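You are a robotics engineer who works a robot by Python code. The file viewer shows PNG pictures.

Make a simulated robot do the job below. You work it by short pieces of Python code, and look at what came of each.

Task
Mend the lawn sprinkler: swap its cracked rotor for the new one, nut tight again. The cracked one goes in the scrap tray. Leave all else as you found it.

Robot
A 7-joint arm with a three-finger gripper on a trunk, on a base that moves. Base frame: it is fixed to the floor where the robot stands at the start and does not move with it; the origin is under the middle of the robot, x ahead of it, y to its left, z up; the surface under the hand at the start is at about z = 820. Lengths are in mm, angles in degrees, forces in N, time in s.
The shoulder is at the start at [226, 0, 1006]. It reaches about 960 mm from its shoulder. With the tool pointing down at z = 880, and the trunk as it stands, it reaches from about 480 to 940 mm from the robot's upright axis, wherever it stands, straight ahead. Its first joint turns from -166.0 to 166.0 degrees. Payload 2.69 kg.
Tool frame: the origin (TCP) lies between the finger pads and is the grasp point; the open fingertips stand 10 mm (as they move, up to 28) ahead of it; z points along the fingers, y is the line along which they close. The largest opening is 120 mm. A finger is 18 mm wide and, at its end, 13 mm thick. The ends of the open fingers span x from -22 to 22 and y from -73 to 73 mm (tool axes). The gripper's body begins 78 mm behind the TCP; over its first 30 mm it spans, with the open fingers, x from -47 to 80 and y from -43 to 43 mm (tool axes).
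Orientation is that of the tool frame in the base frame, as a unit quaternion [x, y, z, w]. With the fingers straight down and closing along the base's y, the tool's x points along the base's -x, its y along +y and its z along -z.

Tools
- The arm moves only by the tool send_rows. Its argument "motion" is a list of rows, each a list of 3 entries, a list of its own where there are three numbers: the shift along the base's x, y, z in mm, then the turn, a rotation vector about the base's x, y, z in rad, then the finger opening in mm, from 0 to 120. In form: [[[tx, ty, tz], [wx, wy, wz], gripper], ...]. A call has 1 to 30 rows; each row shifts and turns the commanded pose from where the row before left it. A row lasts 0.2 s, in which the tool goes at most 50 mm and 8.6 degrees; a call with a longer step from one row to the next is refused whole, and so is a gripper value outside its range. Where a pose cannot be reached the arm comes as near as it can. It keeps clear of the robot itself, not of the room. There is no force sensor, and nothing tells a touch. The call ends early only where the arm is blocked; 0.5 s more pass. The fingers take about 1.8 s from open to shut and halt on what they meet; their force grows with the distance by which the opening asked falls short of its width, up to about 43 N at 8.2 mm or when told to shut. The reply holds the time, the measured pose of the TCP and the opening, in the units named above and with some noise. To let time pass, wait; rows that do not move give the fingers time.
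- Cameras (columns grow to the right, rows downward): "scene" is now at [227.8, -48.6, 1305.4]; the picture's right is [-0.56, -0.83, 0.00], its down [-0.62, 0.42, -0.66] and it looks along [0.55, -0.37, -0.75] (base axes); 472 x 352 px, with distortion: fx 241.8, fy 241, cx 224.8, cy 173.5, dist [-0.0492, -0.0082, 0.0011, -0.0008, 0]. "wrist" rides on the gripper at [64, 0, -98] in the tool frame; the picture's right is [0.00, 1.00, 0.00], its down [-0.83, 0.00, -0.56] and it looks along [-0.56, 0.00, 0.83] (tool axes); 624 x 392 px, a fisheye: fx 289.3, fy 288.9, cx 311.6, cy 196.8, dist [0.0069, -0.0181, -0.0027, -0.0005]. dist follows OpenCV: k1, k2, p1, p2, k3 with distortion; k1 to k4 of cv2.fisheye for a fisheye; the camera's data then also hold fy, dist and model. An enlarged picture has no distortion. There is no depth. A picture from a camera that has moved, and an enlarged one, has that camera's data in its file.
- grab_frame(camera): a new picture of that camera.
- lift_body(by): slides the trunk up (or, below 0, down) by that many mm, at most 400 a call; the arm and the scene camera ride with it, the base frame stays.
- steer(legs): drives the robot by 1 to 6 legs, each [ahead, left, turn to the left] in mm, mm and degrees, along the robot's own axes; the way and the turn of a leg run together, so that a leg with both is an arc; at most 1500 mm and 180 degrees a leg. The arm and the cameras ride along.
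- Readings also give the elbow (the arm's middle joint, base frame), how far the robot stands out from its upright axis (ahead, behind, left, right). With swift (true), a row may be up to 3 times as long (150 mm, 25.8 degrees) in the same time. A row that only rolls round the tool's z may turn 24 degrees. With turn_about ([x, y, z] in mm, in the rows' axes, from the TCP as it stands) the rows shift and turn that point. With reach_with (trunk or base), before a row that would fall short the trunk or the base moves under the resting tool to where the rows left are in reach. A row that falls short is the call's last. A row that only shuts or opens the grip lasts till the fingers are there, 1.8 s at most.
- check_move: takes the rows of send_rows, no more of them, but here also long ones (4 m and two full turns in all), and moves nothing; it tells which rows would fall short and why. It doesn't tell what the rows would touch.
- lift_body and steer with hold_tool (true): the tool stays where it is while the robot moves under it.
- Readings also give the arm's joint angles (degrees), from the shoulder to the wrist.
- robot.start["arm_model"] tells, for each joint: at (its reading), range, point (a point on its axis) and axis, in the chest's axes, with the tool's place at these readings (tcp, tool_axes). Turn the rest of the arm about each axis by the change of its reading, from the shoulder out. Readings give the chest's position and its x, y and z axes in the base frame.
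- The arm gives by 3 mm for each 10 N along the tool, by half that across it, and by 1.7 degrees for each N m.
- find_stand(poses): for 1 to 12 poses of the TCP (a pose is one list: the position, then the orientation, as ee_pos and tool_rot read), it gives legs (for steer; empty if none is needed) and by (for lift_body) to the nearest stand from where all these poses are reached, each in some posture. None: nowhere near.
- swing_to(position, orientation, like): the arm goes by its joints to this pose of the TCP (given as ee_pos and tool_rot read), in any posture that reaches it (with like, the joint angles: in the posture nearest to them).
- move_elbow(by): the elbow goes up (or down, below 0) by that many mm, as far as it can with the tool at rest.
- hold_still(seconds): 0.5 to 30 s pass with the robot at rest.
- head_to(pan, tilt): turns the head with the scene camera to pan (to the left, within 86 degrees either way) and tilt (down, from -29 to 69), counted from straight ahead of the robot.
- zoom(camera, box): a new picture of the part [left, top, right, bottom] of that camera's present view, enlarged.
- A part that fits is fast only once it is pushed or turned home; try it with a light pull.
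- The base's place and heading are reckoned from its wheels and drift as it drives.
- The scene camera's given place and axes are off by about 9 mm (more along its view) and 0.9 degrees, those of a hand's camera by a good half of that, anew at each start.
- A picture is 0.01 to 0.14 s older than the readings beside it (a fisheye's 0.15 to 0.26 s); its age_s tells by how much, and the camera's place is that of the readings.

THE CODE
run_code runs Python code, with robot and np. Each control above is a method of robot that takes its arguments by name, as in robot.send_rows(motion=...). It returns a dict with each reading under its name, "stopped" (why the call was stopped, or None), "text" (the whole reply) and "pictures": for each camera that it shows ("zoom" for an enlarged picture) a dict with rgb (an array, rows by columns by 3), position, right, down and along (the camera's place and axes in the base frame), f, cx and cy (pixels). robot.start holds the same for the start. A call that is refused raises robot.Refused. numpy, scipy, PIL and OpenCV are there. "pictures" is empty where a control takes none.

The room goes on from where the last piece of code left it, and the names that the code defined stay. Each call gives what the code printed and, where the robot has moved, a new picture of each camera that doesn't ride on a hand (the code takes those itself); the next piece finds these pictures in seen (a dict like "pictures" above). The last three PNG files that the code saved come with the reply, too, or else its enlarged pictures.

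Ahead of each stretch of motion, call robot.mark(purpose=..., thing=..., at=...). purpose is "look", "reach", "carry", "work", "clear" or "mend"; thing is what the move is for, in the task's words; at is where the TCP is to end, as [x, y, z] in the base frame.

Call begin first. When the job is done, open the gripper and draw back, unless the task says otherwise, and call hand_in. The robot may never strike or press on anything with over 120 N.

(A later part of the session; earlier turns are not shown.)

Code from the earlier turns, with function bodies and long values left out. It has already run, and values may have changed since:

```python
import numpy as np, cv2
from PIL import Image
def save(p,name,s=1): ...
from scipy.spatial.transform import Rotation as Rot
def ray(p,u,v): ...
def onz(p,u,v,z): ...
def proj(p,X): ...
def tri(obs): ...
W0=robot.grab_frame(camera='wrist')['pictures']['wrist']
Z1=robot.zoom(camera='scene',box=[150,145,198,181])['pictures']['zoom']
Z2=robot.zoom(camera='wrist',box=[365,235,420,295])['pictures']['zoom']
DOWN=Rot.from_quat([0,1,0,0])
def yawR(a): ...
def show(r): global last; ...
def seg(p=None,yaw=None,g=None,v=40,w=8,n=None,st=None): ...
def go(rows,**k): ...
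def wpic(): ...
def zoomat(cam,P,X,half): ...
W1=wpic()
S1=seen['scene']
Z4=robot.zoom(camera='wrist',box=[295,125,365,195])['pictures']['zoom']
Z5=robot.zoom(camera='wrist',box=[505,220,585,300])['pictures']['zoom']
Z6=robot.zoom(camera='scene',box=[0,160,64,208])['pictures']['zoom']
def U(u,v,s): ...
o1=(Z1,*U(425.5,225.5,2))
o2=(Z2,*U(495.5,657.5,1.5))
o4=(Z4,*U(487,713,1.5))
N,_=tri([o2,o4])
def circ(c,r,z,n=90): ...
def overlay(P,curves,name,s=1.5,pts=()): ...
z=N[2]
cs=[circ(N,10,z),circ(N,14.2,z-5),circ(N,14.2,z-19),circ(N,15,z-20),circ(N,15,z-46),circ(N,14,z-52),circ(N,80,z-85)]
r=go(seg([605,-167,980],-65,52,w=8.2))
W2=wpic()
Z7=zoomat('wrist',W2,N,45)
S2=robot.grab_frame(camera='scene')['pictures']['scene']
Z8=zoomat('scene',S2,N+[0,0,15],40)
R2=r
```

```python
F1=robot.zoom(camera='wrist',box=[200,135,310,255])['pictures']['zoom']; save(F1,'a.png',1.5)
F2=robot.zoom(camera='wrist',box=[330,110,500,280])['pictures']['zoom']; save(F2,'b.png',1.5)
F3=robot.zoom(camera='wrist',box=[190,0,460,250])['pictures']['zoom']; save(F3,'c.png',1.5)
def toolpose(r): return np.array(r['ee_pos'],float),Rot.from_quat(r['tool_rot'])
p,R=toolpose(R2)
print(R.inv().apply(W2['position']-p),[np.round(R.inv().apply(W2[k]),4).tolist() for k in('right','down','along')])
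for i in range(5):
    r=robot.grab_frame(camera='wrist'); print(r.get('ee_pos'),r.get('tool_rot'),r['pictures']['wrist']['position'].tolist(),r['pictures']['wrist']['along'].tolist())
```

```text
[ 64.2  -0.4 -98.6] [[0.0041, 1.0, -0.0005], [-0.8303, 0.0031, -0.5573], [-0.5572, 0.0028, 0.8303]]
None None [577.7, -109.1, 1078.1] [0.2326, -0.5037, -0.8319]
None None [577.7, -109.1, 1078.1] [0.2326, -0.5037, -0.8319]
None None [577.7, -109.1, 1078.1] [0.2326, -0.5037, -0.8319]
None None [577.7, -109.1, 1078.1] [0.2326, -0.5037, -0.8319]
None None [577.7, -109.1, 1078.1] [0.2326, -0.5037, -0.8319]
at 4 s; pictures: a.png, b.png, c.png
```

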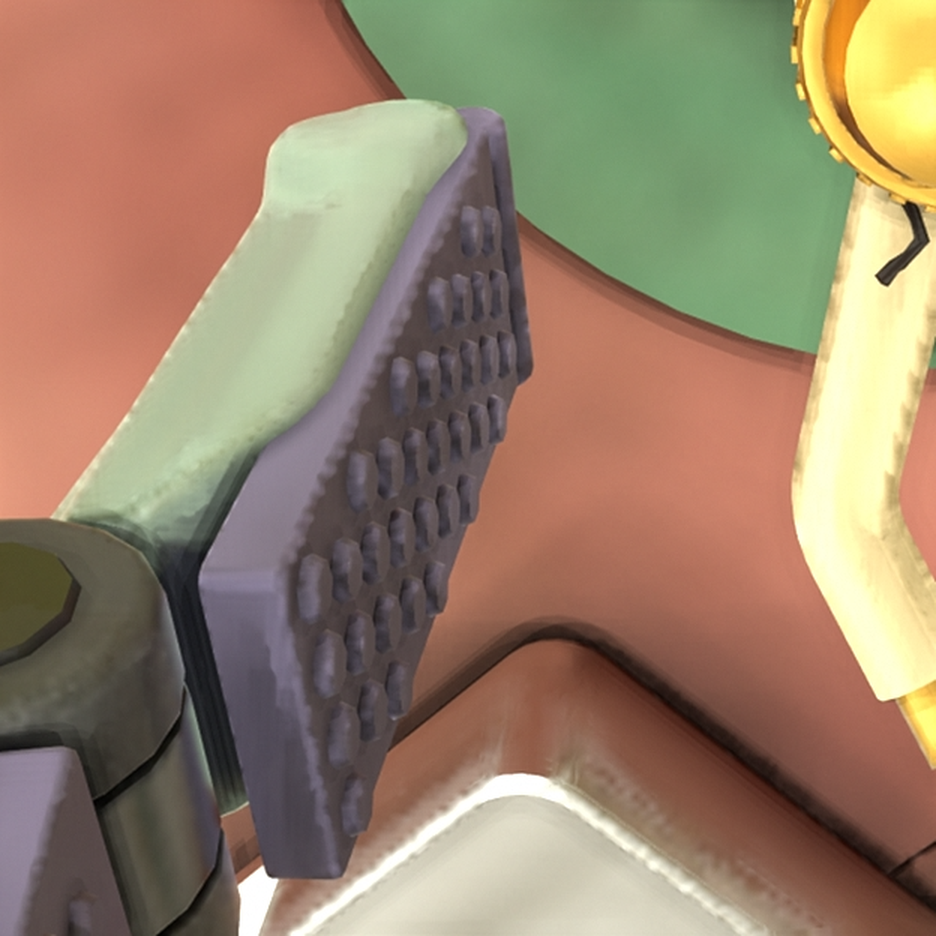

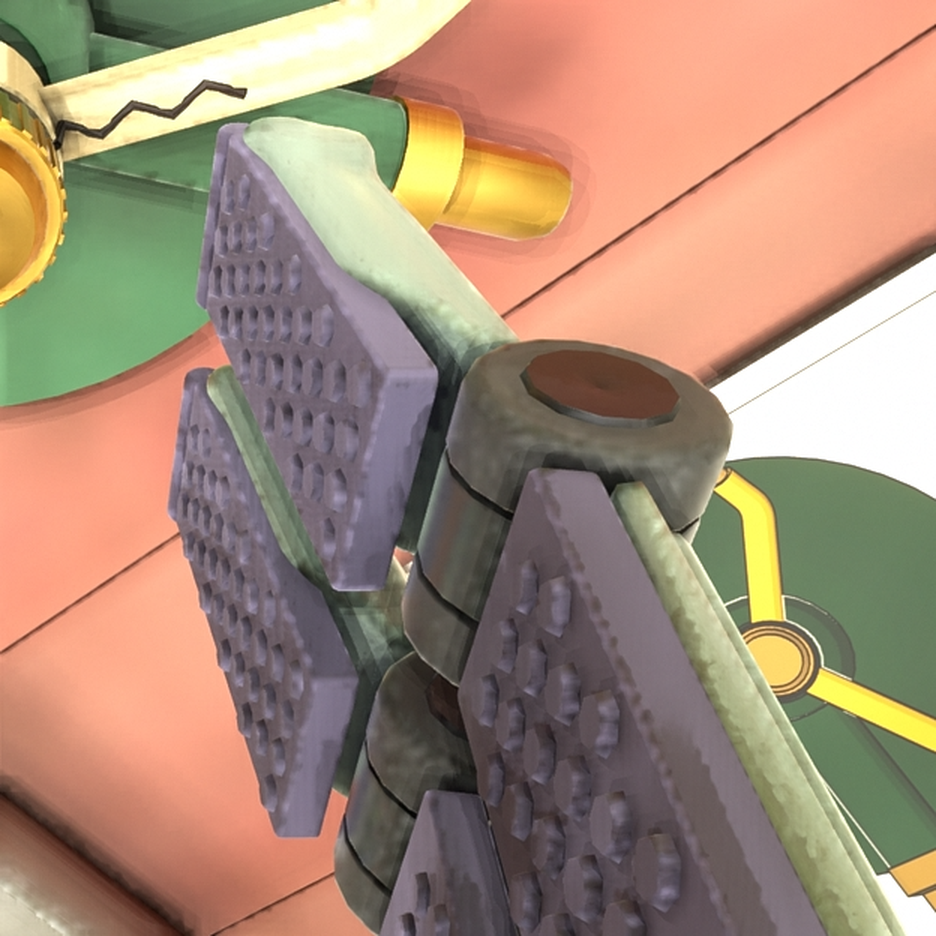

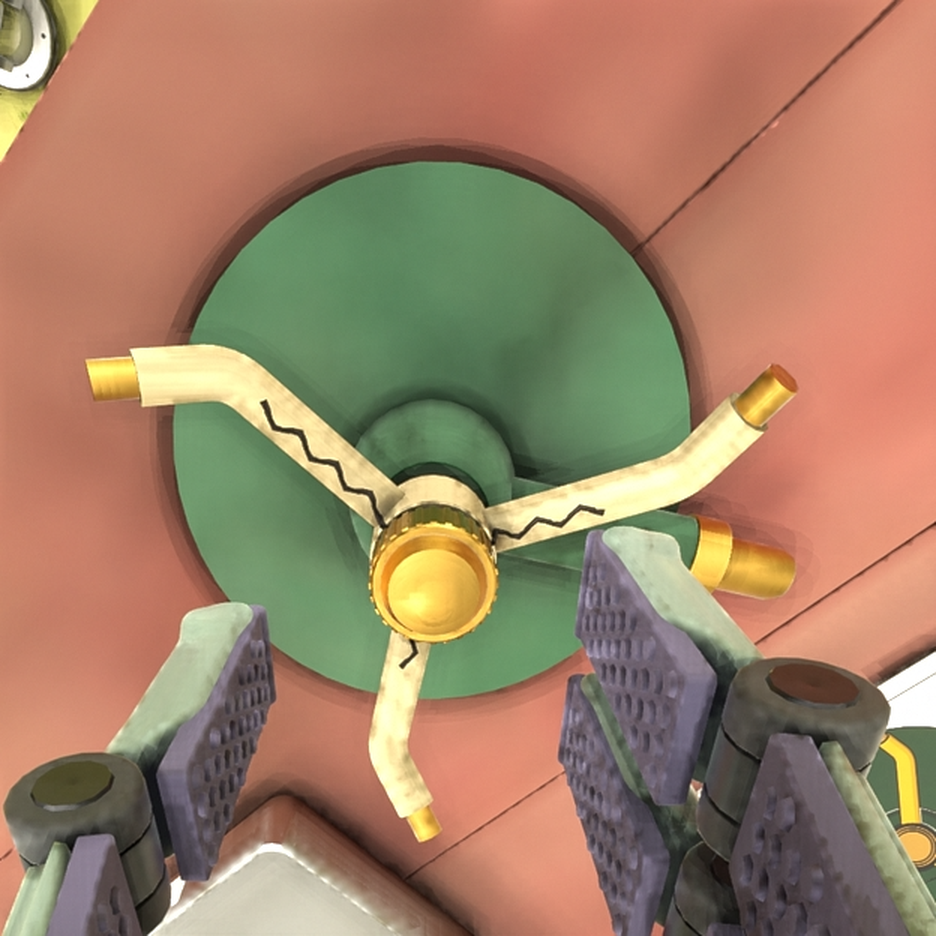

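```python
from scipy.optimize import least_squares
def virt(P,C,ex,ey,size,res):
    n=int(size/res); g=(np.arange(n)-n/2)*res
    XX,YY=np.meshgrid(g,g); X=C+XX.reshape(-1,1)*ex+YY.reshape(-1,1)*ey
    uv=proj(P,X).reshape(n,n,2).astype(np.float32)
    front=((X-P['position'])@P['along']).reshape(n,n)>0
    uv[~front]=-10
    return cv2.remap(P['rgb'],uv[...,0],uv[...,1],cv2.INTER_CUBIC),uv
# card plane from triangulated points
cA=tri([(W0,478/1.5,440/1.5),(W1,381/1.5,356/1.5)]);print(cA)
cB=tri([(W0,533/1.5,492/1.5),(W1,457/1.5,438/1.5),(W2,723/1.5,349/1.5)]);print(cB)
cC=tri([(W0,623/1.5,522/1.5),(W1,592/1.5,492/1.5),(W2,895/1.5,262/1.5)]);print(cC)
ex=np.array([0.358,0.934,0]); nrm=np.cross(ex,cB[0]-cA[0]); nrm/=np.linalg.norm(nrm); ey=np.cross(nrm,ex)
ims=[virt(P,cB[0]+ex*60+ey*30,-ex,-ey,360,1.0) for P in (W0,W1,W2)]
Image.fromarray(np.hstack([i[0] for i in ims])).save('a.png')
ims2=[virt(P,np.array([600,-300,820.]),np.array([0,-1,0.]),np.array([-1,0,0.]),700,1.5) for P in (W0,W1,W2)]
Image.fromarray(np.hstack([i[0] for i in ims2])).save('b.png')
```

```text
(array([ 753.9, -262.7,  826.9]), [0.5, 0.5])
(array([ 810.7, -192.8,  876.1]), [2.9, 0.4, 3.3])
(array([866.4, -60.7, 908.2]), [5.0, 0.7, 5.6])
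at 4 s; pictures: a.png, b.png
```

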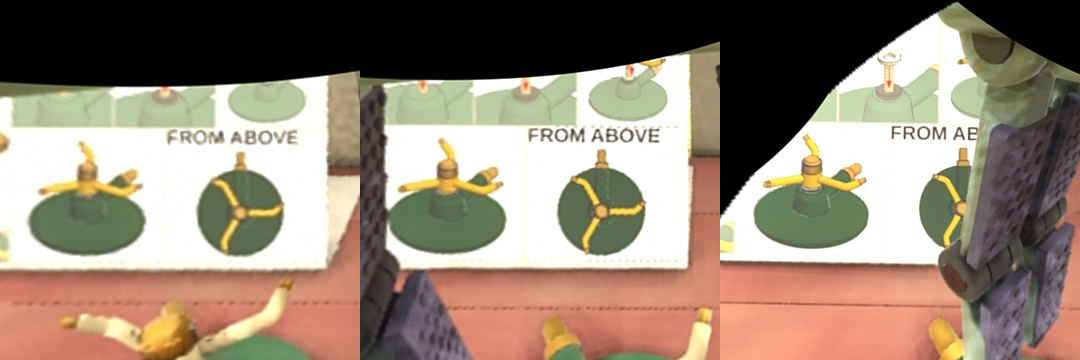

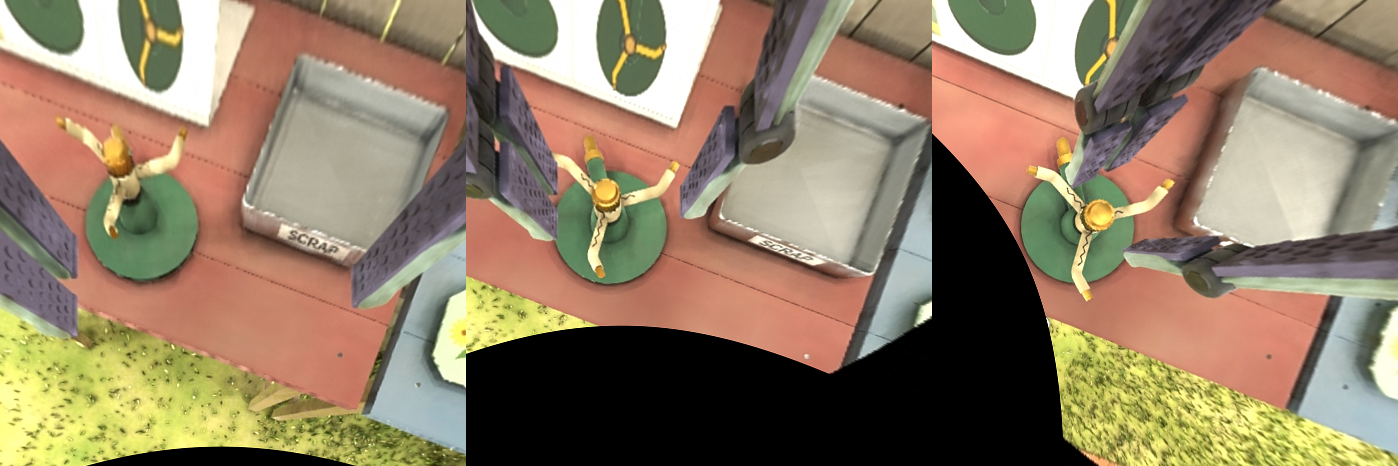

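```python
def gray(a): return cv2.cvtColor(a,cv2.COLOR_RGB2GRAY).astype(np.float32)
def lookup(uv,x,y): return tuple(cv2.getRectSubPix(np.ascontiguousarray(uv[...,k]),(1,1),(float(x),float(y)))[0,0] for k in (0,1))
def tmatch(a,b,x,y,h=14,s=16):
    T=gray(a)[y-h:y+h+1,x-h:x+h+1]; x0=max(0,x-h-s);y0=max(0,y-h-s)
    m=cv2.matchTemplate(gray(b)[y0:y+h+s+1,x0:x+h+s+1],T,cv2.TM_CCOEFF_NORMED)
    j,i=np.unravel_index(m.argmax(),m.shape)
    if not(0<i<m.shape[1]-1 and 0<j<m.shape[0]-1): return None
    dx=0.5*(m[j,i-1]-m[j,i+1])/(m[j,i-1]-2*m[j,i]+m[j,i+1]);dy=0.5*(m[j-1,i]-m[j+1,i])/(m[j-1,i]-2*m[j,i]+m[j+1,i])
    return x0+i+h+dx,y0+j+h+dy,m[j,i]
tracks=[]
Ws=(W0,W1,W2)
for (x,y) in [(85,160),(55,188),(130,180),(180,137),(205,137),(222,183),(120,243),(166,100),(222,240)]:
    t=[(W1,*lookup(ims[1][1],x,y),0.5)]
    for k in (0,2):
        m=tmatch(ims[1][0],ims[k][0],x,y)
        print((x,y),k,m and np.round(m,2).tolist())
        if m and m[2]>0.85: t.append((Ws[k],*lookup(ims[k][1],m[0],m[1]),0.5))
    if len(t)>1: tracks.append(t)
def blob(im,x,y,h=5):
    g=gray(im)[y-h:y+h+1,x-h:x+h+1]; c=im[y-h:y+h+1,x-h:x+h+1].astype(float)
    d=np.linalg.norm(c-np.median(c.reshape(-1,3),0),axis=2); d=np.maximum(d-d.max()*0.4,0)
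    Y,X=np.mgrid[-h:h+1,-h:h+1]; return x+(d*X).sum()/d.sum(),y+(d*Y).sum()/d.sum()
tracks.append([(Ws[k],*lookup(ims2[k][1],*blob(ims2[k][0],x,y)),0.5) for k,(x,y) in enumerate([(340,355),(807-466,357),(1269-932,357)])])
iscrew=len(tracks)-1
tracks.append([(Ws[k],*lookup(ims2[k][1],*blob(ims2[k][0],x,y)),0.5) for k,(x,y) in [(0,(418,385)),(2,(1345-932,387))]])
def T(*a): return [(P,*U(u,v,1.5),2.0) for P,u,v in a]
inut=len(tracks)
tracks+= [T((Z2,495.5,657.5),(Z4,487,713),(Z7,549.5,510)),
 T((Z2,545,362),(Z4,594,291),(Z7,314,136)),T((Z2,541,326),(Z4,571,211),(Z7,219,122)),T((Z2,590,296),(Z4,646,157),(Z7,185,26)),T((Z2,587,265),(Z4,622,73),(Z7,82,8)),
 T((Z2,159,531),(Z4,38,634),(Z7,428,792)),T((Z2,203,540),(Z4,118,656),(Z7,484,737)),T((Z4,728,772),(Z7,783,277)),T((Z4,738,840),(Z7,866,301))]
# nominal mount
cN=np.array([64,0,-98.]); aN=np.array([-0.5556,0,0.8315]); aN/=np.linalg.norm(aN); rN=np.array([0,1.,0]); dN=np.cross(aN,rN); MN=np.stack([rN,dN,aN],1)
def camR(P):
    M=np.stack([P['right'],P['down'],P['along']],1); u,s,vt=np.linalg.svd(M); return u@vt
def tool_of(P):
    Rt=camR(P)@MN.T; return P['position']-Rt@cN,Rt
def corr(P,x,dp=None):
    pt,Rt=tool_of(P)
    if dp is not None: pt=pt+dp[:3]; Rt=Rot.from_rotvec(np.radians(dp[3:6])).as_matrix()@Rt
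    M=Rt@Rot.from_rotvec(np.radians(x[3:6])).as_matrix()@MN
    Q=dict(P); Q['position']=pt+Rt@(cN+x[:3]); Q['right'],Q['down'],Q['along']=M.T; return Q
fing=[(F1,503,112,9,-1,0),(F1,533,378,-9,-1,0),(F2,222,125,22,1,0),(F2,197,303,4,1,0),(F2,187,371,-4,1,0),(F2,168,513,-22,1,0),
      (F1,287,575,9,-1,1),(F1,343,876,-9,-1,1),(F2,385,370,22,1,1),(F2,333,588,4,1,1),(F2,315,680,-4,1,1),(F2,276,834,-22,1,1)]
def key(P): return tuple(np.round(P['position'],0))
def solve(tracks,usef=True):
    keys=sorted({key(o[0]) for t in tracks for o in t})
    X0=[tri([o[:3] for o in t])[0] for t in tracks]
    def res(v):
        x=v[:6]; fz=v[6:10]; dps=v[10:10+6*len(keys)].reshape(-1,6); Xs=v[10+6*len(keys):].reshape(-1,3); out=[x[:3]/3.5,x[3:]/0.4,(fz-[25,-15,26,26])/[5,10,1.5,1.5],(dps/[.3,.3,.3,.07,.07,.07]).ravel()]
        for t,X in zip(tracks,Xs):
            for P,u,w,s in t: out.append((proj(corr(P,x,dps[keys.index(key(P))]),X)[0]-[u,w])/s)
        if usef:
          for P,u,w,fx,sy,k in fing:
            pt,Rt=tool_of(P); X=pt+Rt@np.array([fx,sy*fz[2+k],fz[k]]); out.append((proj(corr(P,x),X)[0]-U(u,w,1.5))/3)
        return np.concatenate(out)
    s=least_squares(res,np.concatenate([np.zeros(6),[25,-15,26,26],np.zeros(6*len(keys)),np.ravel(X0)]),loss='soft_l1')
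    cov=np.linalg.inv(s.jac.T@s.jac); sd=np.sqrt(np.diag(cov))
    Xs=s.x[10+6*len(keys):].reshape(-1,3)
    print('mount',np.round(s.x[:6],2).tolist(),'sd',np.round(sd[:6],2).tolist(),'fz',s.x[6:10],sd[6:10],'rms',np.sqrt(np.mean(s.fun**2)))
    print('nut',Xs[inut],sd[10+6*len(keys):].reshape(-1,3)[inut],'screw',Xs[iscrew],Xs[iscrew+1])
    return s.x[:6],Xs,s
xc,Xs,s=solve(tracks,False)
xc,Xs,s=solve(tracks,True); print(s.fun[-24:])
print(tool_of(W2)[0],R2['ee_pos'],tool_of(W1)[0],tool_of(W0)[0])
```

```text
(85, 160) 0 [84.98, 162.55, 0.97]
(85, 160) 2 [89.27, 156.15, 0.97]
(55, 188) 0 [55.68, 190.04, 0.99]
(55, 188) 2 [58.9, 183.73, 0.99]
(130, 180) 0 [129.53, 181.96, 0.98]
(130, 180) 2 [133.51, 176.24, 0.96]
(180, 137) 0 [179.1, 139.24, 0.9]
(180, 137) 2 [182.41, 134.62, 0.88]
(205, 137) 0 [203.81, 139.06, 0.9]
(205, 137) 2 [207.07, 134.8, 0.94]
(222, 183) 0 [221.21, 184.99, 0.98]
(222, 183) 2 [223.56, 180.55, 0.97]
(120, 243) 0 [118.41, 245.12, 1.0]
(120, 243) 2 [123.62, 237.84, 1.0]
(166, 100) 0 [165.22, 102.9, 0.96]
(166, 100) 2 [169.1, 97.8, 0.95]
(222, 240) 0 [220.96, 241.32, 0.98]
(222, 240) 2 [223.0, 236.62, 0.93]
mount [-3.07, -2.56, 0.01, 0.21, -0.18, -0.05] sd [0.81, 0.86, 3.5, 0.23, 0.15, 0.18] fz [ 25. -15.  26.  26.] [ 5.  10.   1.5  1.5] rms 1.1214505330745792
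nut [ 607.6 -170.1  924.6] [0.6 0.6 3.7] screw [ 420.3 -460.7  825. ] [ 376.  -575.9  826. ]
mount [-2.39, -1.23, 2.61, 0.3, -0.19, 0.03] sd [0.52, 0.32, 3.72, 0.16, 0.15, 0.13] fz [ 22.2 -23.9  26.3  27.9] [3.8 3.7 0.3 0.3] rms 1.0667856874883113
nut [ 608.2 -169.3  921. ] [0.5 0.4 3.8] screw [ 419.6 -460.6  822.2] [ 375.  -575.8  823.3]
[ 0.1  0.9  0.1 -1.2 -0.3  0.6  0.1 -0.1  0.2  0.2  0.3 -0.2 -0.6 -1.1
  1.1  0.9 -0.  -0.2  0.1  0.6 -0.2 -1.3  0.2  0.6]
[ 604.5 -167.1  980. ] [604.6, -167.1, 979.3] [ 553.8 -183.2 1022. ] [ 376.7 -277.8 1063.3]
at 4 s; pictures: none, as the robot has not moved
```

```python
xc=xc.copy(); xc[2]+=2.2
def C(P): return corr(P,xc)
AX=np.array([608.0,-169.5]); z0=918.8
robot.mark(purpose='reach',thing='nut',at=[608,-169.5,930.5])
r=go(seg([*AX,945],g=44,n=2)+seg([*AX,930.5],g=42,n=2))
W3=wpic(); 
def stack(c=AX,z=z0): return [circ(c,10,z),circ(c,14.4,z-5),circ(c,14.4,z-16),circ(c,15,z-17),circ(c,15,z-41)]
Z=zoomat('wrist',C(W3),[*AX,z0-8],85); overlay(C(Z),stack(),'a.png')
S=robot.grab_frame(camera='scene')['pictures']['scene']
Zs=robot.zoom(camera='scene',box=[140,135,208,186])['pictures']['zoom']; save(Zs,'b.png',2)
Sbase0=robot.zoom(camera='scene',box=[125,125,225,215])['pictures']['zoom']
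```

```text
t 5.3 pos [607.1, -168.8, 930.5] yaw,pitch,roll [-64.84, 0.32, -0.07] grip 41.5 J [-34.8, 99.9, 71.2, 114.7, 72.5, 102.5, 161.3] elbow [536.7, 172.5, 1079.7] stopped None | cmd [ 608.  -169.5  930.5] -65
at 5 s; pictures: scene, a.png, b.png
```

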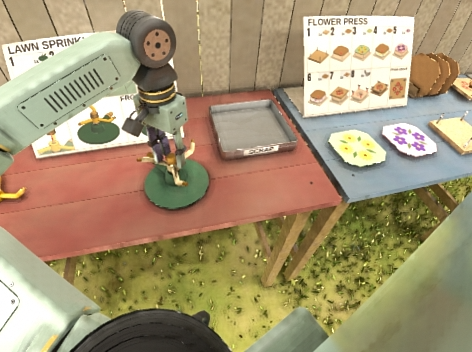

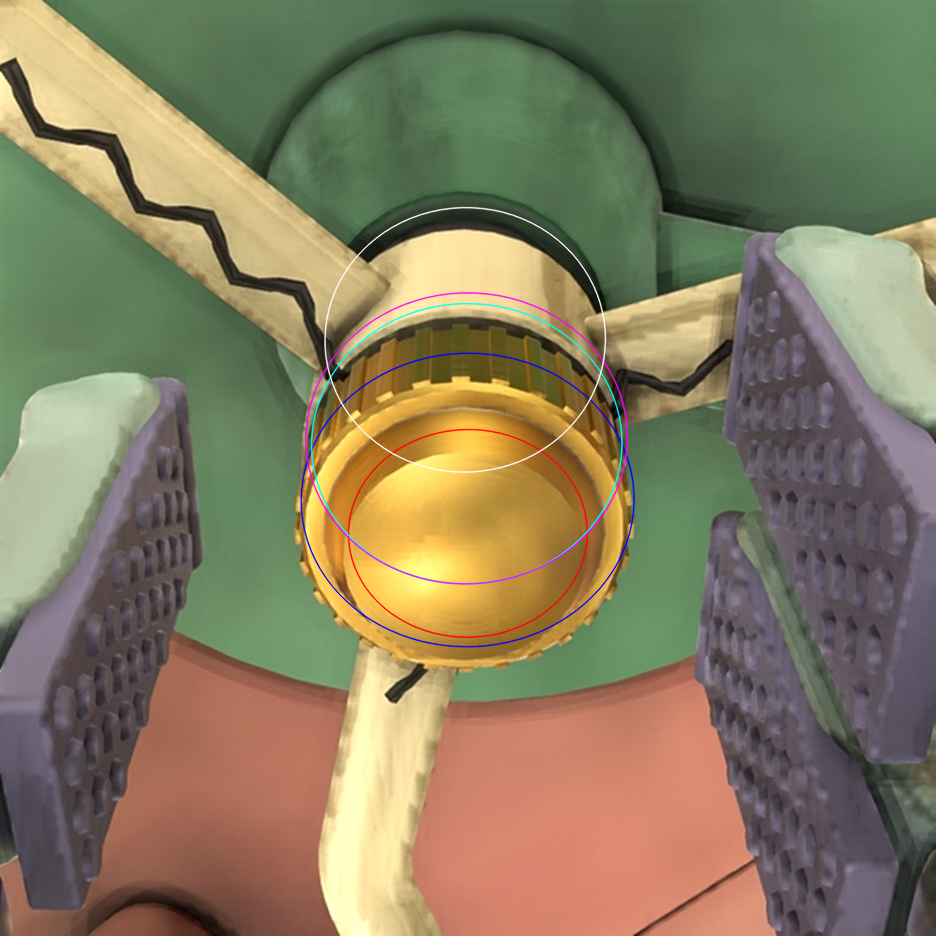

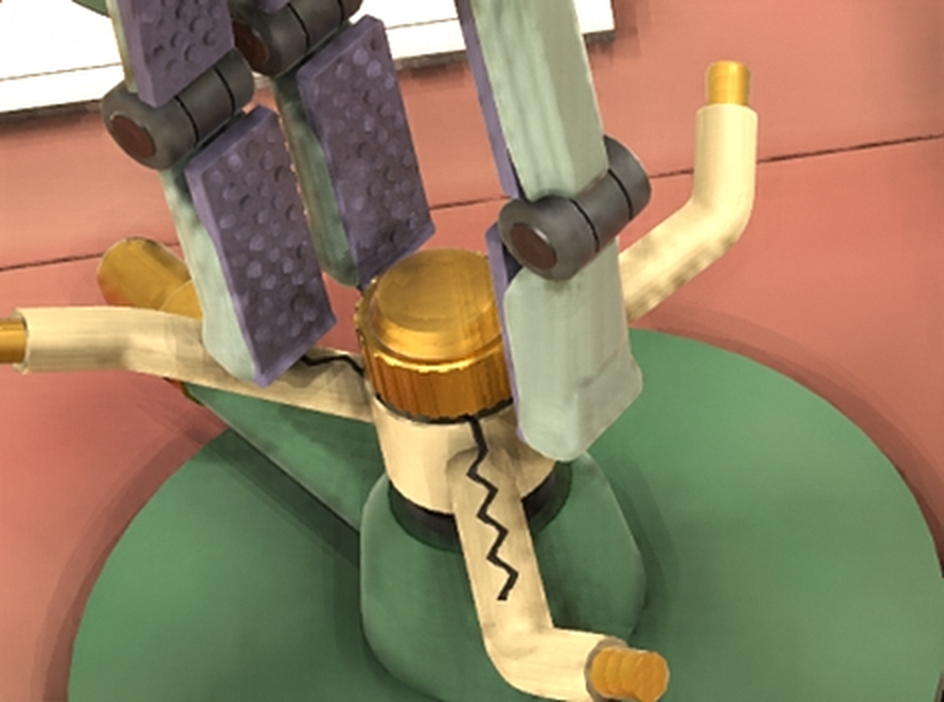

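```python
Z9=Z
def add(i,P,u,v): tracks[i].append((P,*U(u,v,1.5),2.0))
add(inut,Z9,467,556); add(inut+1,Z9,302,287); add(inut+2,Z9,234,277); add(inut+3,Z9,210,216); add(inut+4,Z9,139,207); add(inut+5,Z9,390,697); add(inut+7,Z9,624,378); add(inut+8,Z9,681,389)
xc2,Xs,s=solve(tracks,True)
k=len({key(o[0]) for t in tracks for o in t}); print(np.round(s.x[10:10+6*k].reshape(-1,6),2).tolist())
print(Xs[inut:])
# fingertips in this view
Zc=corr(Z9,xc2); pt,Rt=tool_of(Z9); print('tool',pt,Rot.from_matrix(Rt@DOWN.inv().as_matrix()).as_euler('zyx',degrees=True))
for u,v,fx in [(184,382,9),(201,563,-9),(750,236,22),(724,441,4),(716,515,-4),(696,678,-22)]:
    d=Rt.T@ray(Zc,*U(u,v,1.5)); o=Rt.T@(Zc['position']-pt); print(o+d*(fx-o[0])/d[0])
print('nut in tool',Rt.T@(Xs[inut]-pt))
# scene camera: fingertips vs nut
for fx,fy in [(9,-21),(-9,-21),(22,21),(4,21),(-4,21),(-22,21)]: print((proj(Zs,pt+Rt@[fx,fy,s.x[6]+1.3])[0]+.5)*2)
print((proj(Zs,Xs[inut])[0]+.5)*2)
```

```text
mount [-2.17, -1.16, 2.65, 0.32, -0.24, 0.1] sd [0.52, 0.31, 3.71, 0.16, 0.14, 0.13] fz [ 22.4 -23.8  26.4  28. ] [3.7 3.7 0.3 0.3] rms 1.3045302195783832
nut [ 608.2 -169.6  921.3] [0.4 0.5 3.8] screw [ 419.5 -460.5  822.6] [ 374.9 -575.5  823.9]
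[[-0.04, -0.01, -0.02, 0.04, -0.06, -0.09], [0.69, -0.17, -0.15, -0.08, 0.11, 0.0], [-0.28, -0.14, 0.75, -0.04, -0.01, 0.84], [-0.03, 1.05, -0.14, 0.02, -0.01, -0.03]]
[[ 608.2 -169.6  921.3]
 [ 588.4 -162.2  899.3]
 [ 582.6 -163.9  899.7]
 [ 578.6 -159.5  899.8]
 [ 572.7 -161.2  900.6]
 [ 614.3 -200.2  899.9]
 [ 616.2 -194.7  899.5]
 [ 614.7 -152.8  916.3]
 [ 619.6 -151.8  916.7]]
tool [ 607.5 -170.1  932. ] [-64.5   0.3  -0.1]
[  9.  -24.   23.3]
[ -9.  -24.1  22.5]
[22.  24.  23.3]
[ 4.  23.6 22. ]
[-4.  23.9 22.9]
[-22.   23.7  22.3]
nut in tool [ 0.1  0.9 10.7]
[564.1 461.5]
[630.  392.9]
[313.1 417.8]
[382.8 350.9]
[413. 322.]
[479.1 258.5]
[479.3 324.2]
at 5 s; pictures: none, as the robot has not moved
```

```python
for t in tracks[inut:]:
    t[:]=[o for o in t if o[0] is not Z9]
del tracks[inut+7:]
xc2,Xs,s=solve(tracks,True)
r=robot.hold_still(seconds=0.5); show(r)
W3=wpic(); print(tool_of(W3)[0])
xc=xc2.copy(); dz=Xs[iscrew][2]-820; xc[2]+=dz; AX=Xs[inut][:2].copy(); z0=Xs[inut][2]-dz; print(xc,AX,z0,'ztip52',s.x[6]+dz)
Z9=zoomat('wrist',C(W3),[*AX,z0-8],85); overlay(C(Z9),stack(AX,z0),'a.png')
Zs=robot.zoom(camera='scene',box=[140,135,208,186])['pictures']['zoom']; save(Zs,'b.png',2)
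```

```text
mount [-2.26, -1.4, 2.57, 0.2, -0.22, 0.04] sd [0.52, 0.31, 3.69, 0.15, 0.14, 0.14] fz [ 22.3 -23.9  26.4  28. ] [3.7 3.7 0.3 0.3] rms 1.0999894872078246
nut [ 608.2 -169.2  921.3] [0.6 0.4 3.8] screw [ 419.7 -460.6  821.2] [ 375.1 -576.4  821.9]
t 5.8 pos [607.1, -168.8, 930.5] yaw,pitch,roll [-64.84, 0.32, -0.07] grip 41.5 J [-34.8, 99.9, 71.2, 114.7, 72.5, 102.5, 161.3] elbow [536.7, 172.5, 1079.7] stopped None | cmd [ 608.  -169.5  930.5] -65
[ 607.5 -170.1  932.1]
[-2.3 -1.4  3.8  0.2 -0.2  0. ] [ 608.2 -169.2] 920.0314092957474 ztip52 23.55003510468299
at 6 s; pictures: scene, a.png, b.png
```

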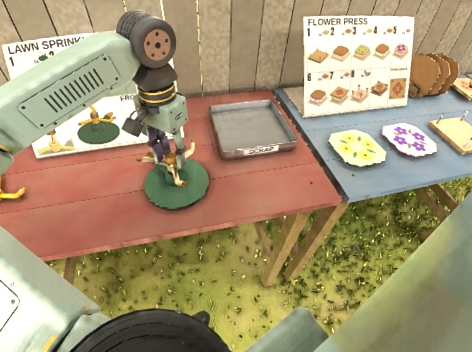

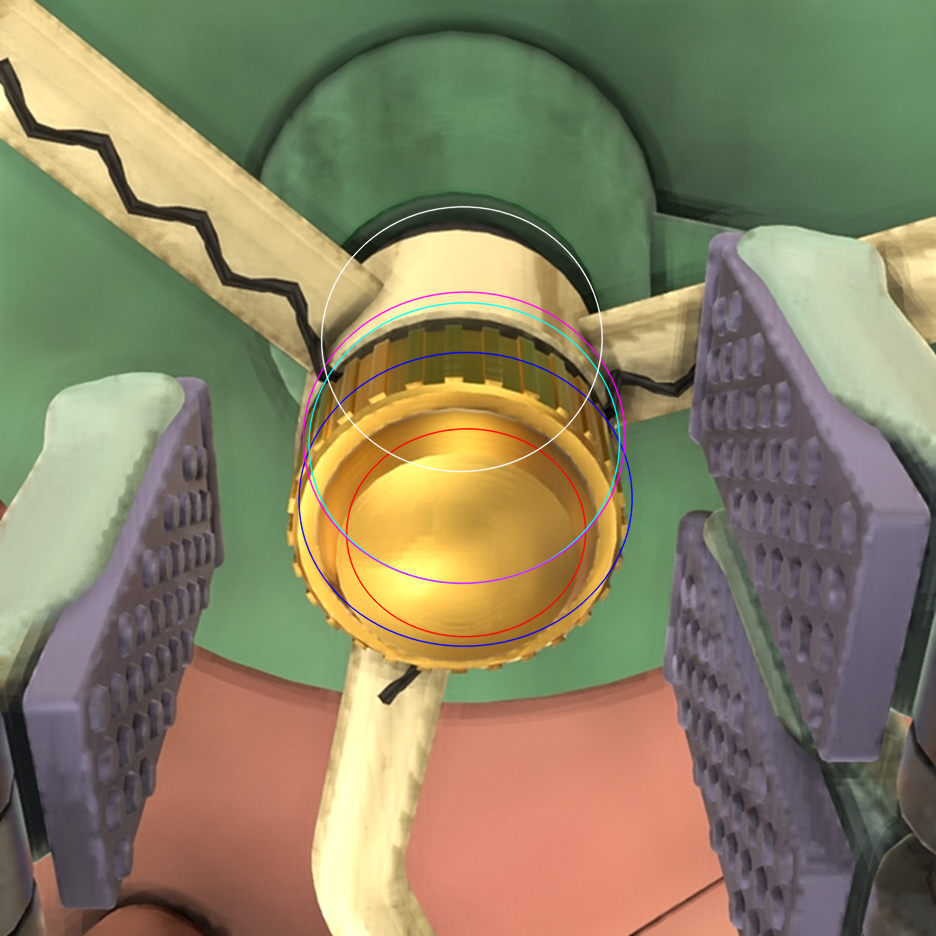

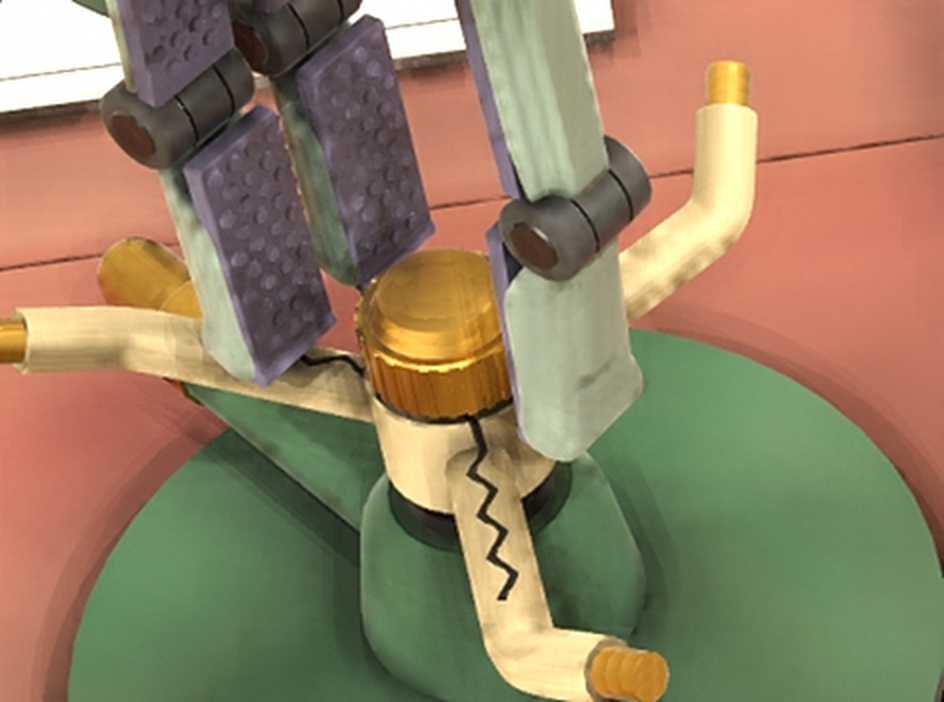

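```python
robot.mark(purpose='work',thing='nut',at=[608,-169.5,930.5])
r=go(seg(g=0,n=1))
Wg=wpic(); Zg=zoomat('wrist',C(Wg),[*AX,z0-8],85); save(Zg,'a.png',1.5)
r=go(seg(yaw=-29,n=3))
W=wpic(); save(W,'b.png',1.5)
Zs=robot.zoom(camera='scene',box=[125,125,225,215])['pictures']['zoom']
Image.fromarray(np.hstack([Sbase0['rgb'],Zs['rgb']])).resize((1416,526)).save('c.png')
```

```text
t 6.8 pos [607.3, -168.6, 930.5] yaw,pitch,roll [-64.58, 0.16, -0.04] grip 27.2 J [-34.8, 99.9, 71.3, 114.7, 72.5, 102.5, 161.1] elbow [536.7, 172.5, 1079.7] stopped None | cmd [ 608.  -169.5  930.5] -65
t 8.2 pos [607.4, -169.2, 930.6] yaw,pitch,roll [-29.07, 0.17, -0.19] grip 26.9 J [-36.3, 104.6, 74.0, 114.7, 69.6, 97.7, 127.3] elbow [523.7, 177.7, 1105.2] stopped None | cmd [ 608.  -169.5  930.5] -29
at 8 s; pictures: scene, a.png, b.png, c.png
```

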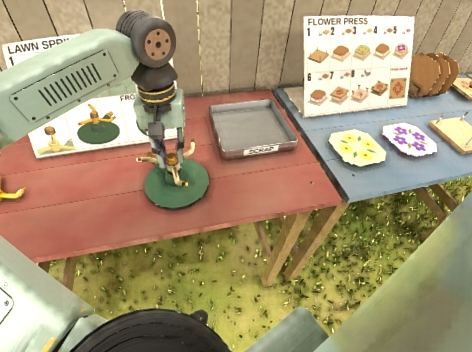

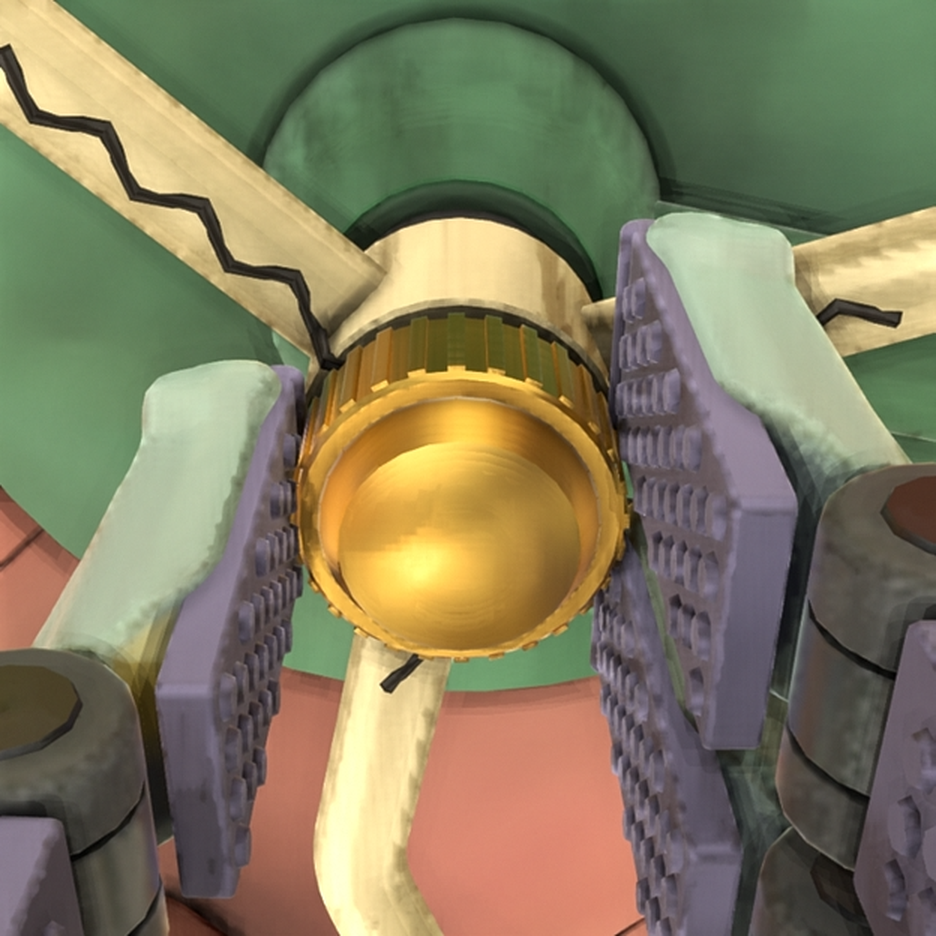

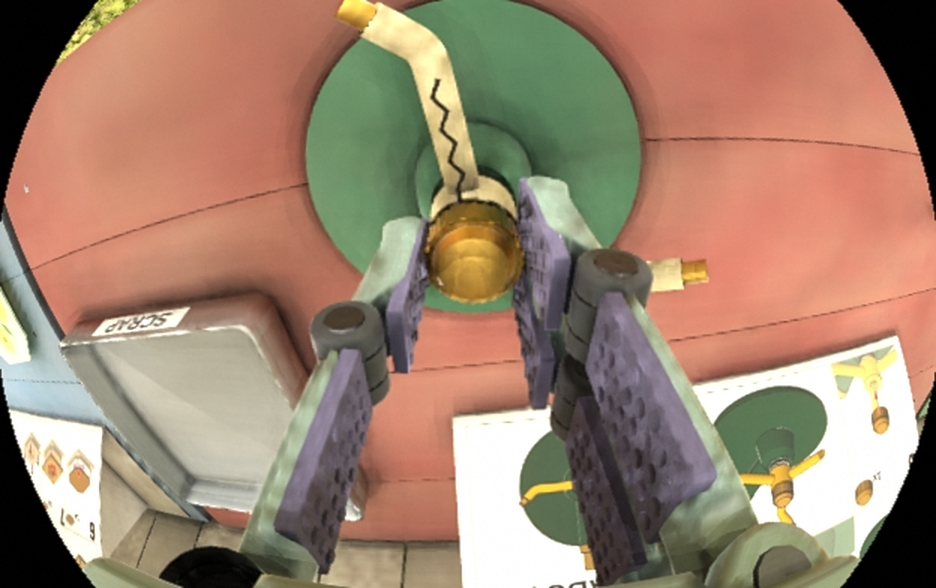

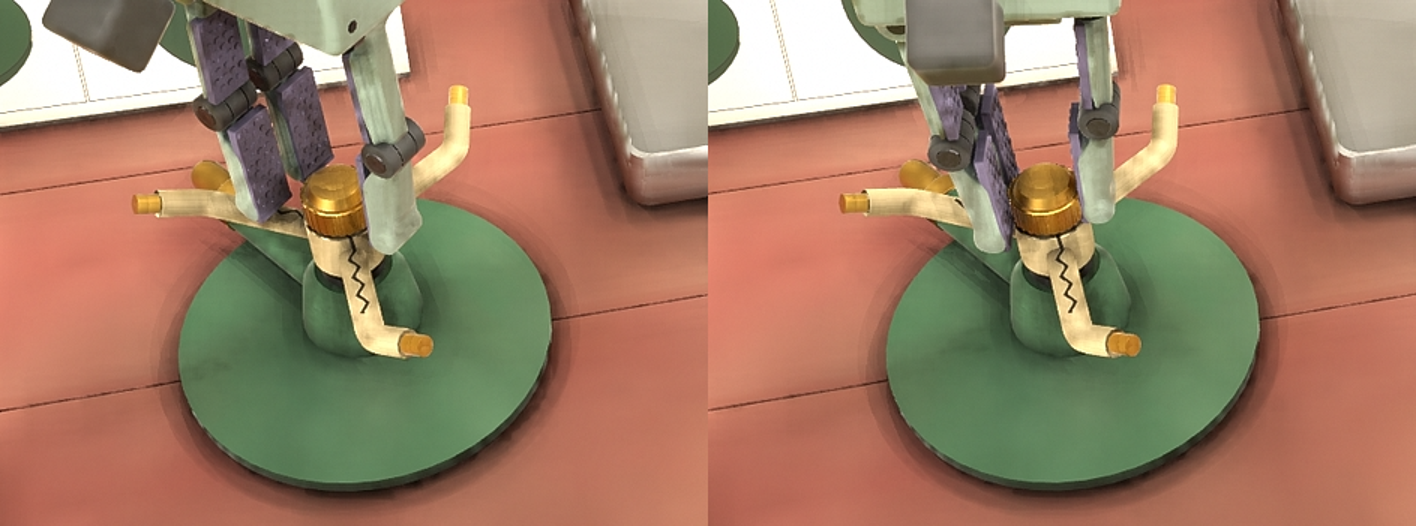

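```python
NB=[265,120,365,220]
def nutzoom(): return robot.zoom(camera='wrist',box=NB)['pictures']['zoom']
def rew(P,Q):
    # resample zoom P into the framing of zoom Q (same camera)
    s=Q['f']/P['f']; M=np.array([[s,0,Q['cx']-s*P['cx']],[0,s,Q['cy']-s*P['cy']]])
    return cv2.warpAffine(P['rgb'],M,Q['rgb'].shape[1::-1],flags=cv2.INTER_CUBIC)
n1=nutzoom(); Image.fromarray(np.hstack([rew(Zg,n1),n1['rgb']])).save('a.png')
```

```text
at 8 s; pictures: a.png
```

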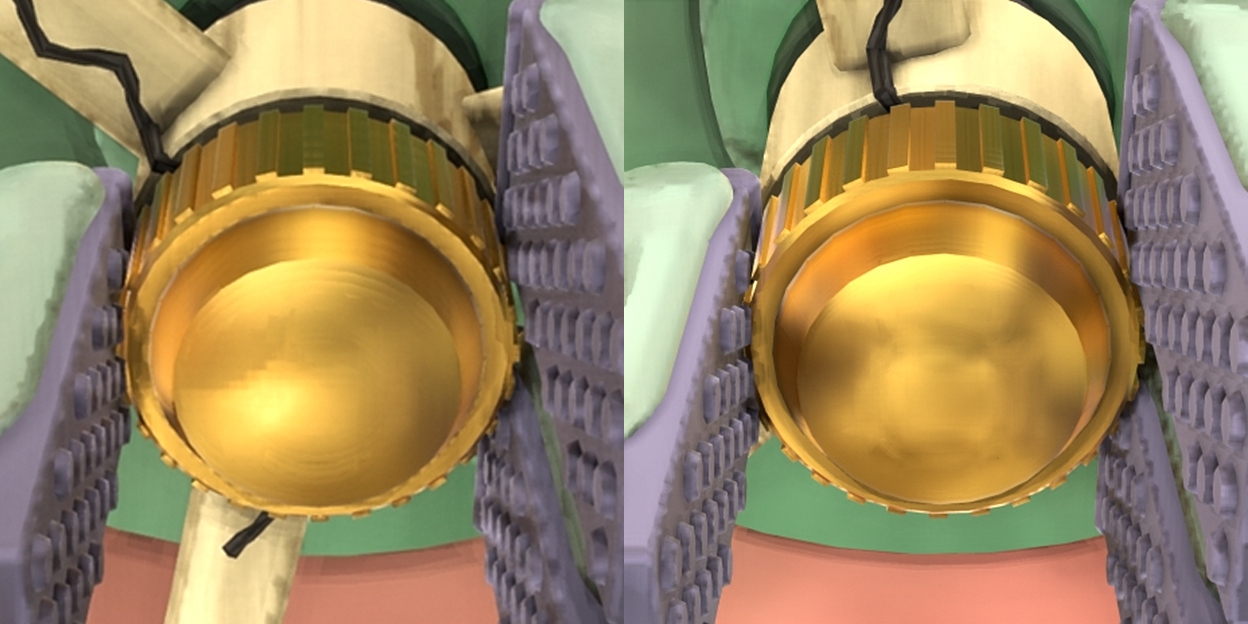

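```python
r=go(seg(yaw=115,w=21)+seg([608,-169.5,931.5],n=1)+seg(yaw=260,w=21))
print(r['text'])
n2=nutzoom(); Image.fromarray(np.hstack([n1['rgb'],n2['rgb']])).save('a.png')
Zs=robot.zoom(camera='scene',box=[150,145,198,181])['pictures']['zoom']; save(Zs,'b.png',2)
W=wpic(); save(W,'c.png',1.5)
```

```text
t 11.6 pos [608.1, -170.3, 932.0] yaw,pitch,roll [-100.14, 0.16, 0.01] grip 26.9 J [-38.1, 112.0, 78.2, 114.5, 65.0, 91.1, -158.8] elbow [510.6, 176.7, 1146.2] stopped None | cmd [ 608.  -169.5  931.5] 260
time_s: 11.6
ee_pos: [608.1, -170.3, 932.0]
tool_rot: [0.767, 0.642, -0.001, -0.001]
gripper_width: 26.9
joint angles: [-38.1, 112.0, 78.2, 114.5, 65.0, 91.1, -158.8]
elbow: [510.6, 176.7, 1146.2]
joints allow a turn about the tool's z of: [330.0, -20.0]
trunk travel left (down, up): [-583.0, 30.0]
robot x, y, heading: [0.2, -0.6, -0.2]
stands out: [654.0, 306.0, 306.0, 306.0]
chest position: [125.3, 1.3, 1004.7]
chest axes: [[1.0, 0.0, -0.0002], [0.0, 1.0, 0.0001], [0.0002, -0.0001, 1.0]]
head pan, tilt: [-34.1, 48.6]
at 12 s; pictures: scene, a.png, b.png, c.png
```

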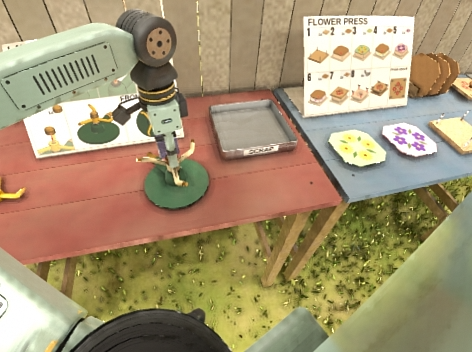

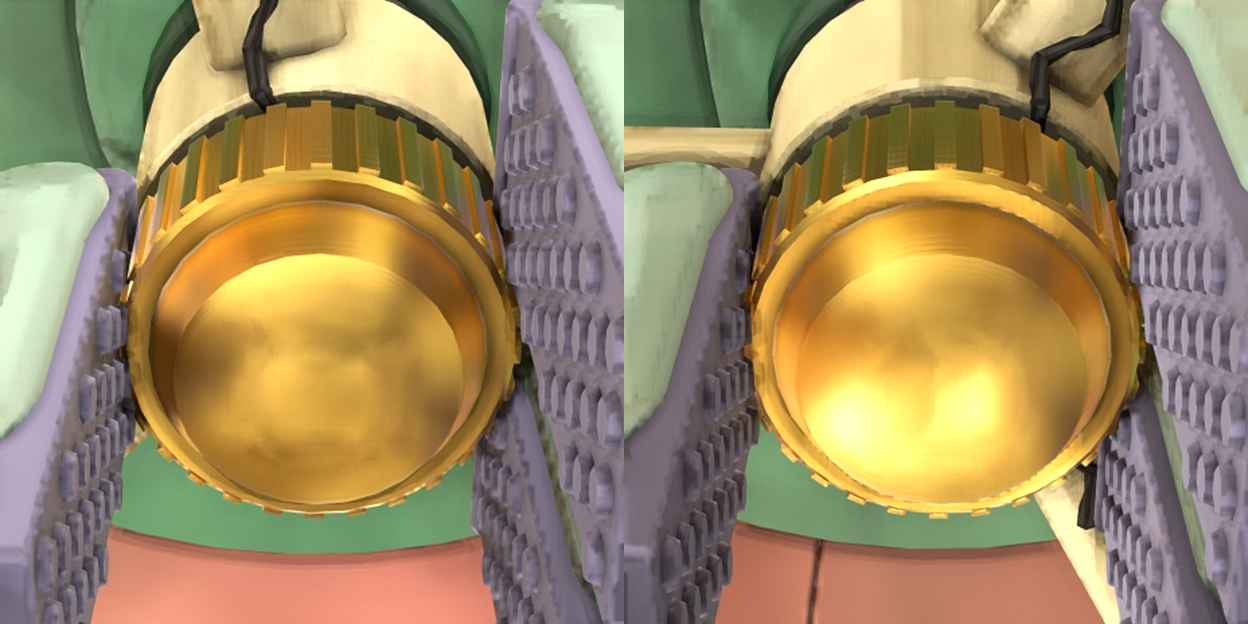

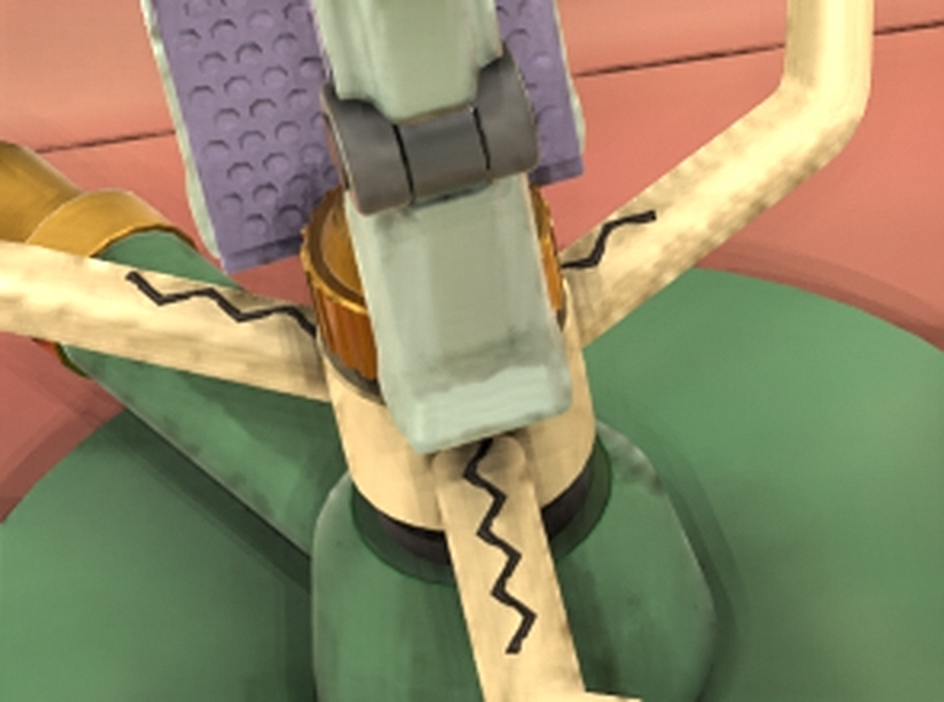

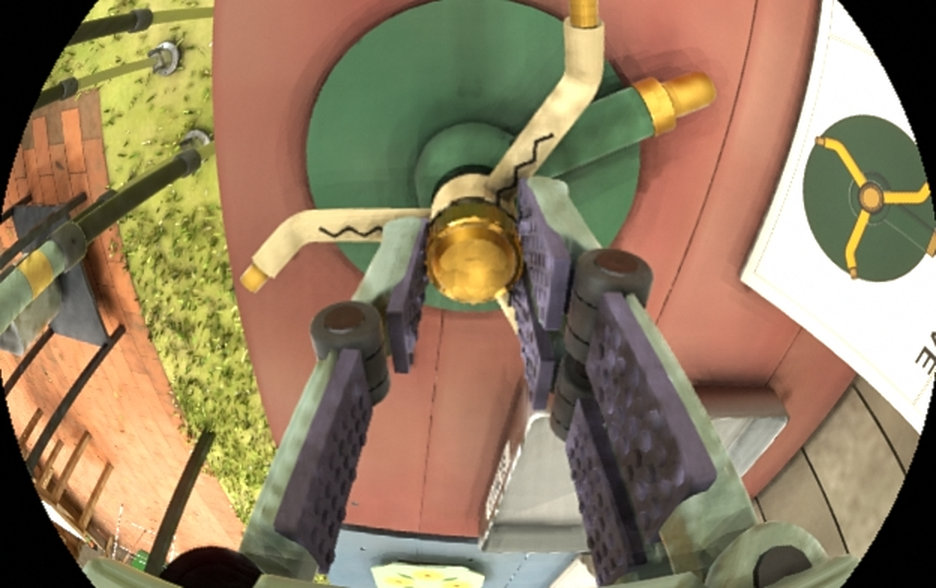

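```python
r=go(seg([608,-169.5,934.5],n=1)+seg(n=1))
n3=nutzoom(); Image.fromarray(np.hstack([n2['rgb'],n3['rgb']])).save('a.png')
Zs2=robot.zoom(camera='scene',box=[150,145,198,181])['pictures']['zoom']; Image.fromarray(np.hstack([Zs['rgb'],Zs2['rgb']])).resize((1416,526)).save('b.png')
```

```text
t 12.3 pos [608.3, -170.3, 932.0] yaw,pitch,roll [-100.14, 0.4, 0.12] grip 26.9 J [-38.1, 112.1, 78.2, 114.5, 64.9, 91.1, -158.7] elbow [507.5, 175.8, 1146.3] stopped None | cmd [ 608.  -169.5  934.5] 260
at 12 s; pictures: scene, a.png, b.png
```

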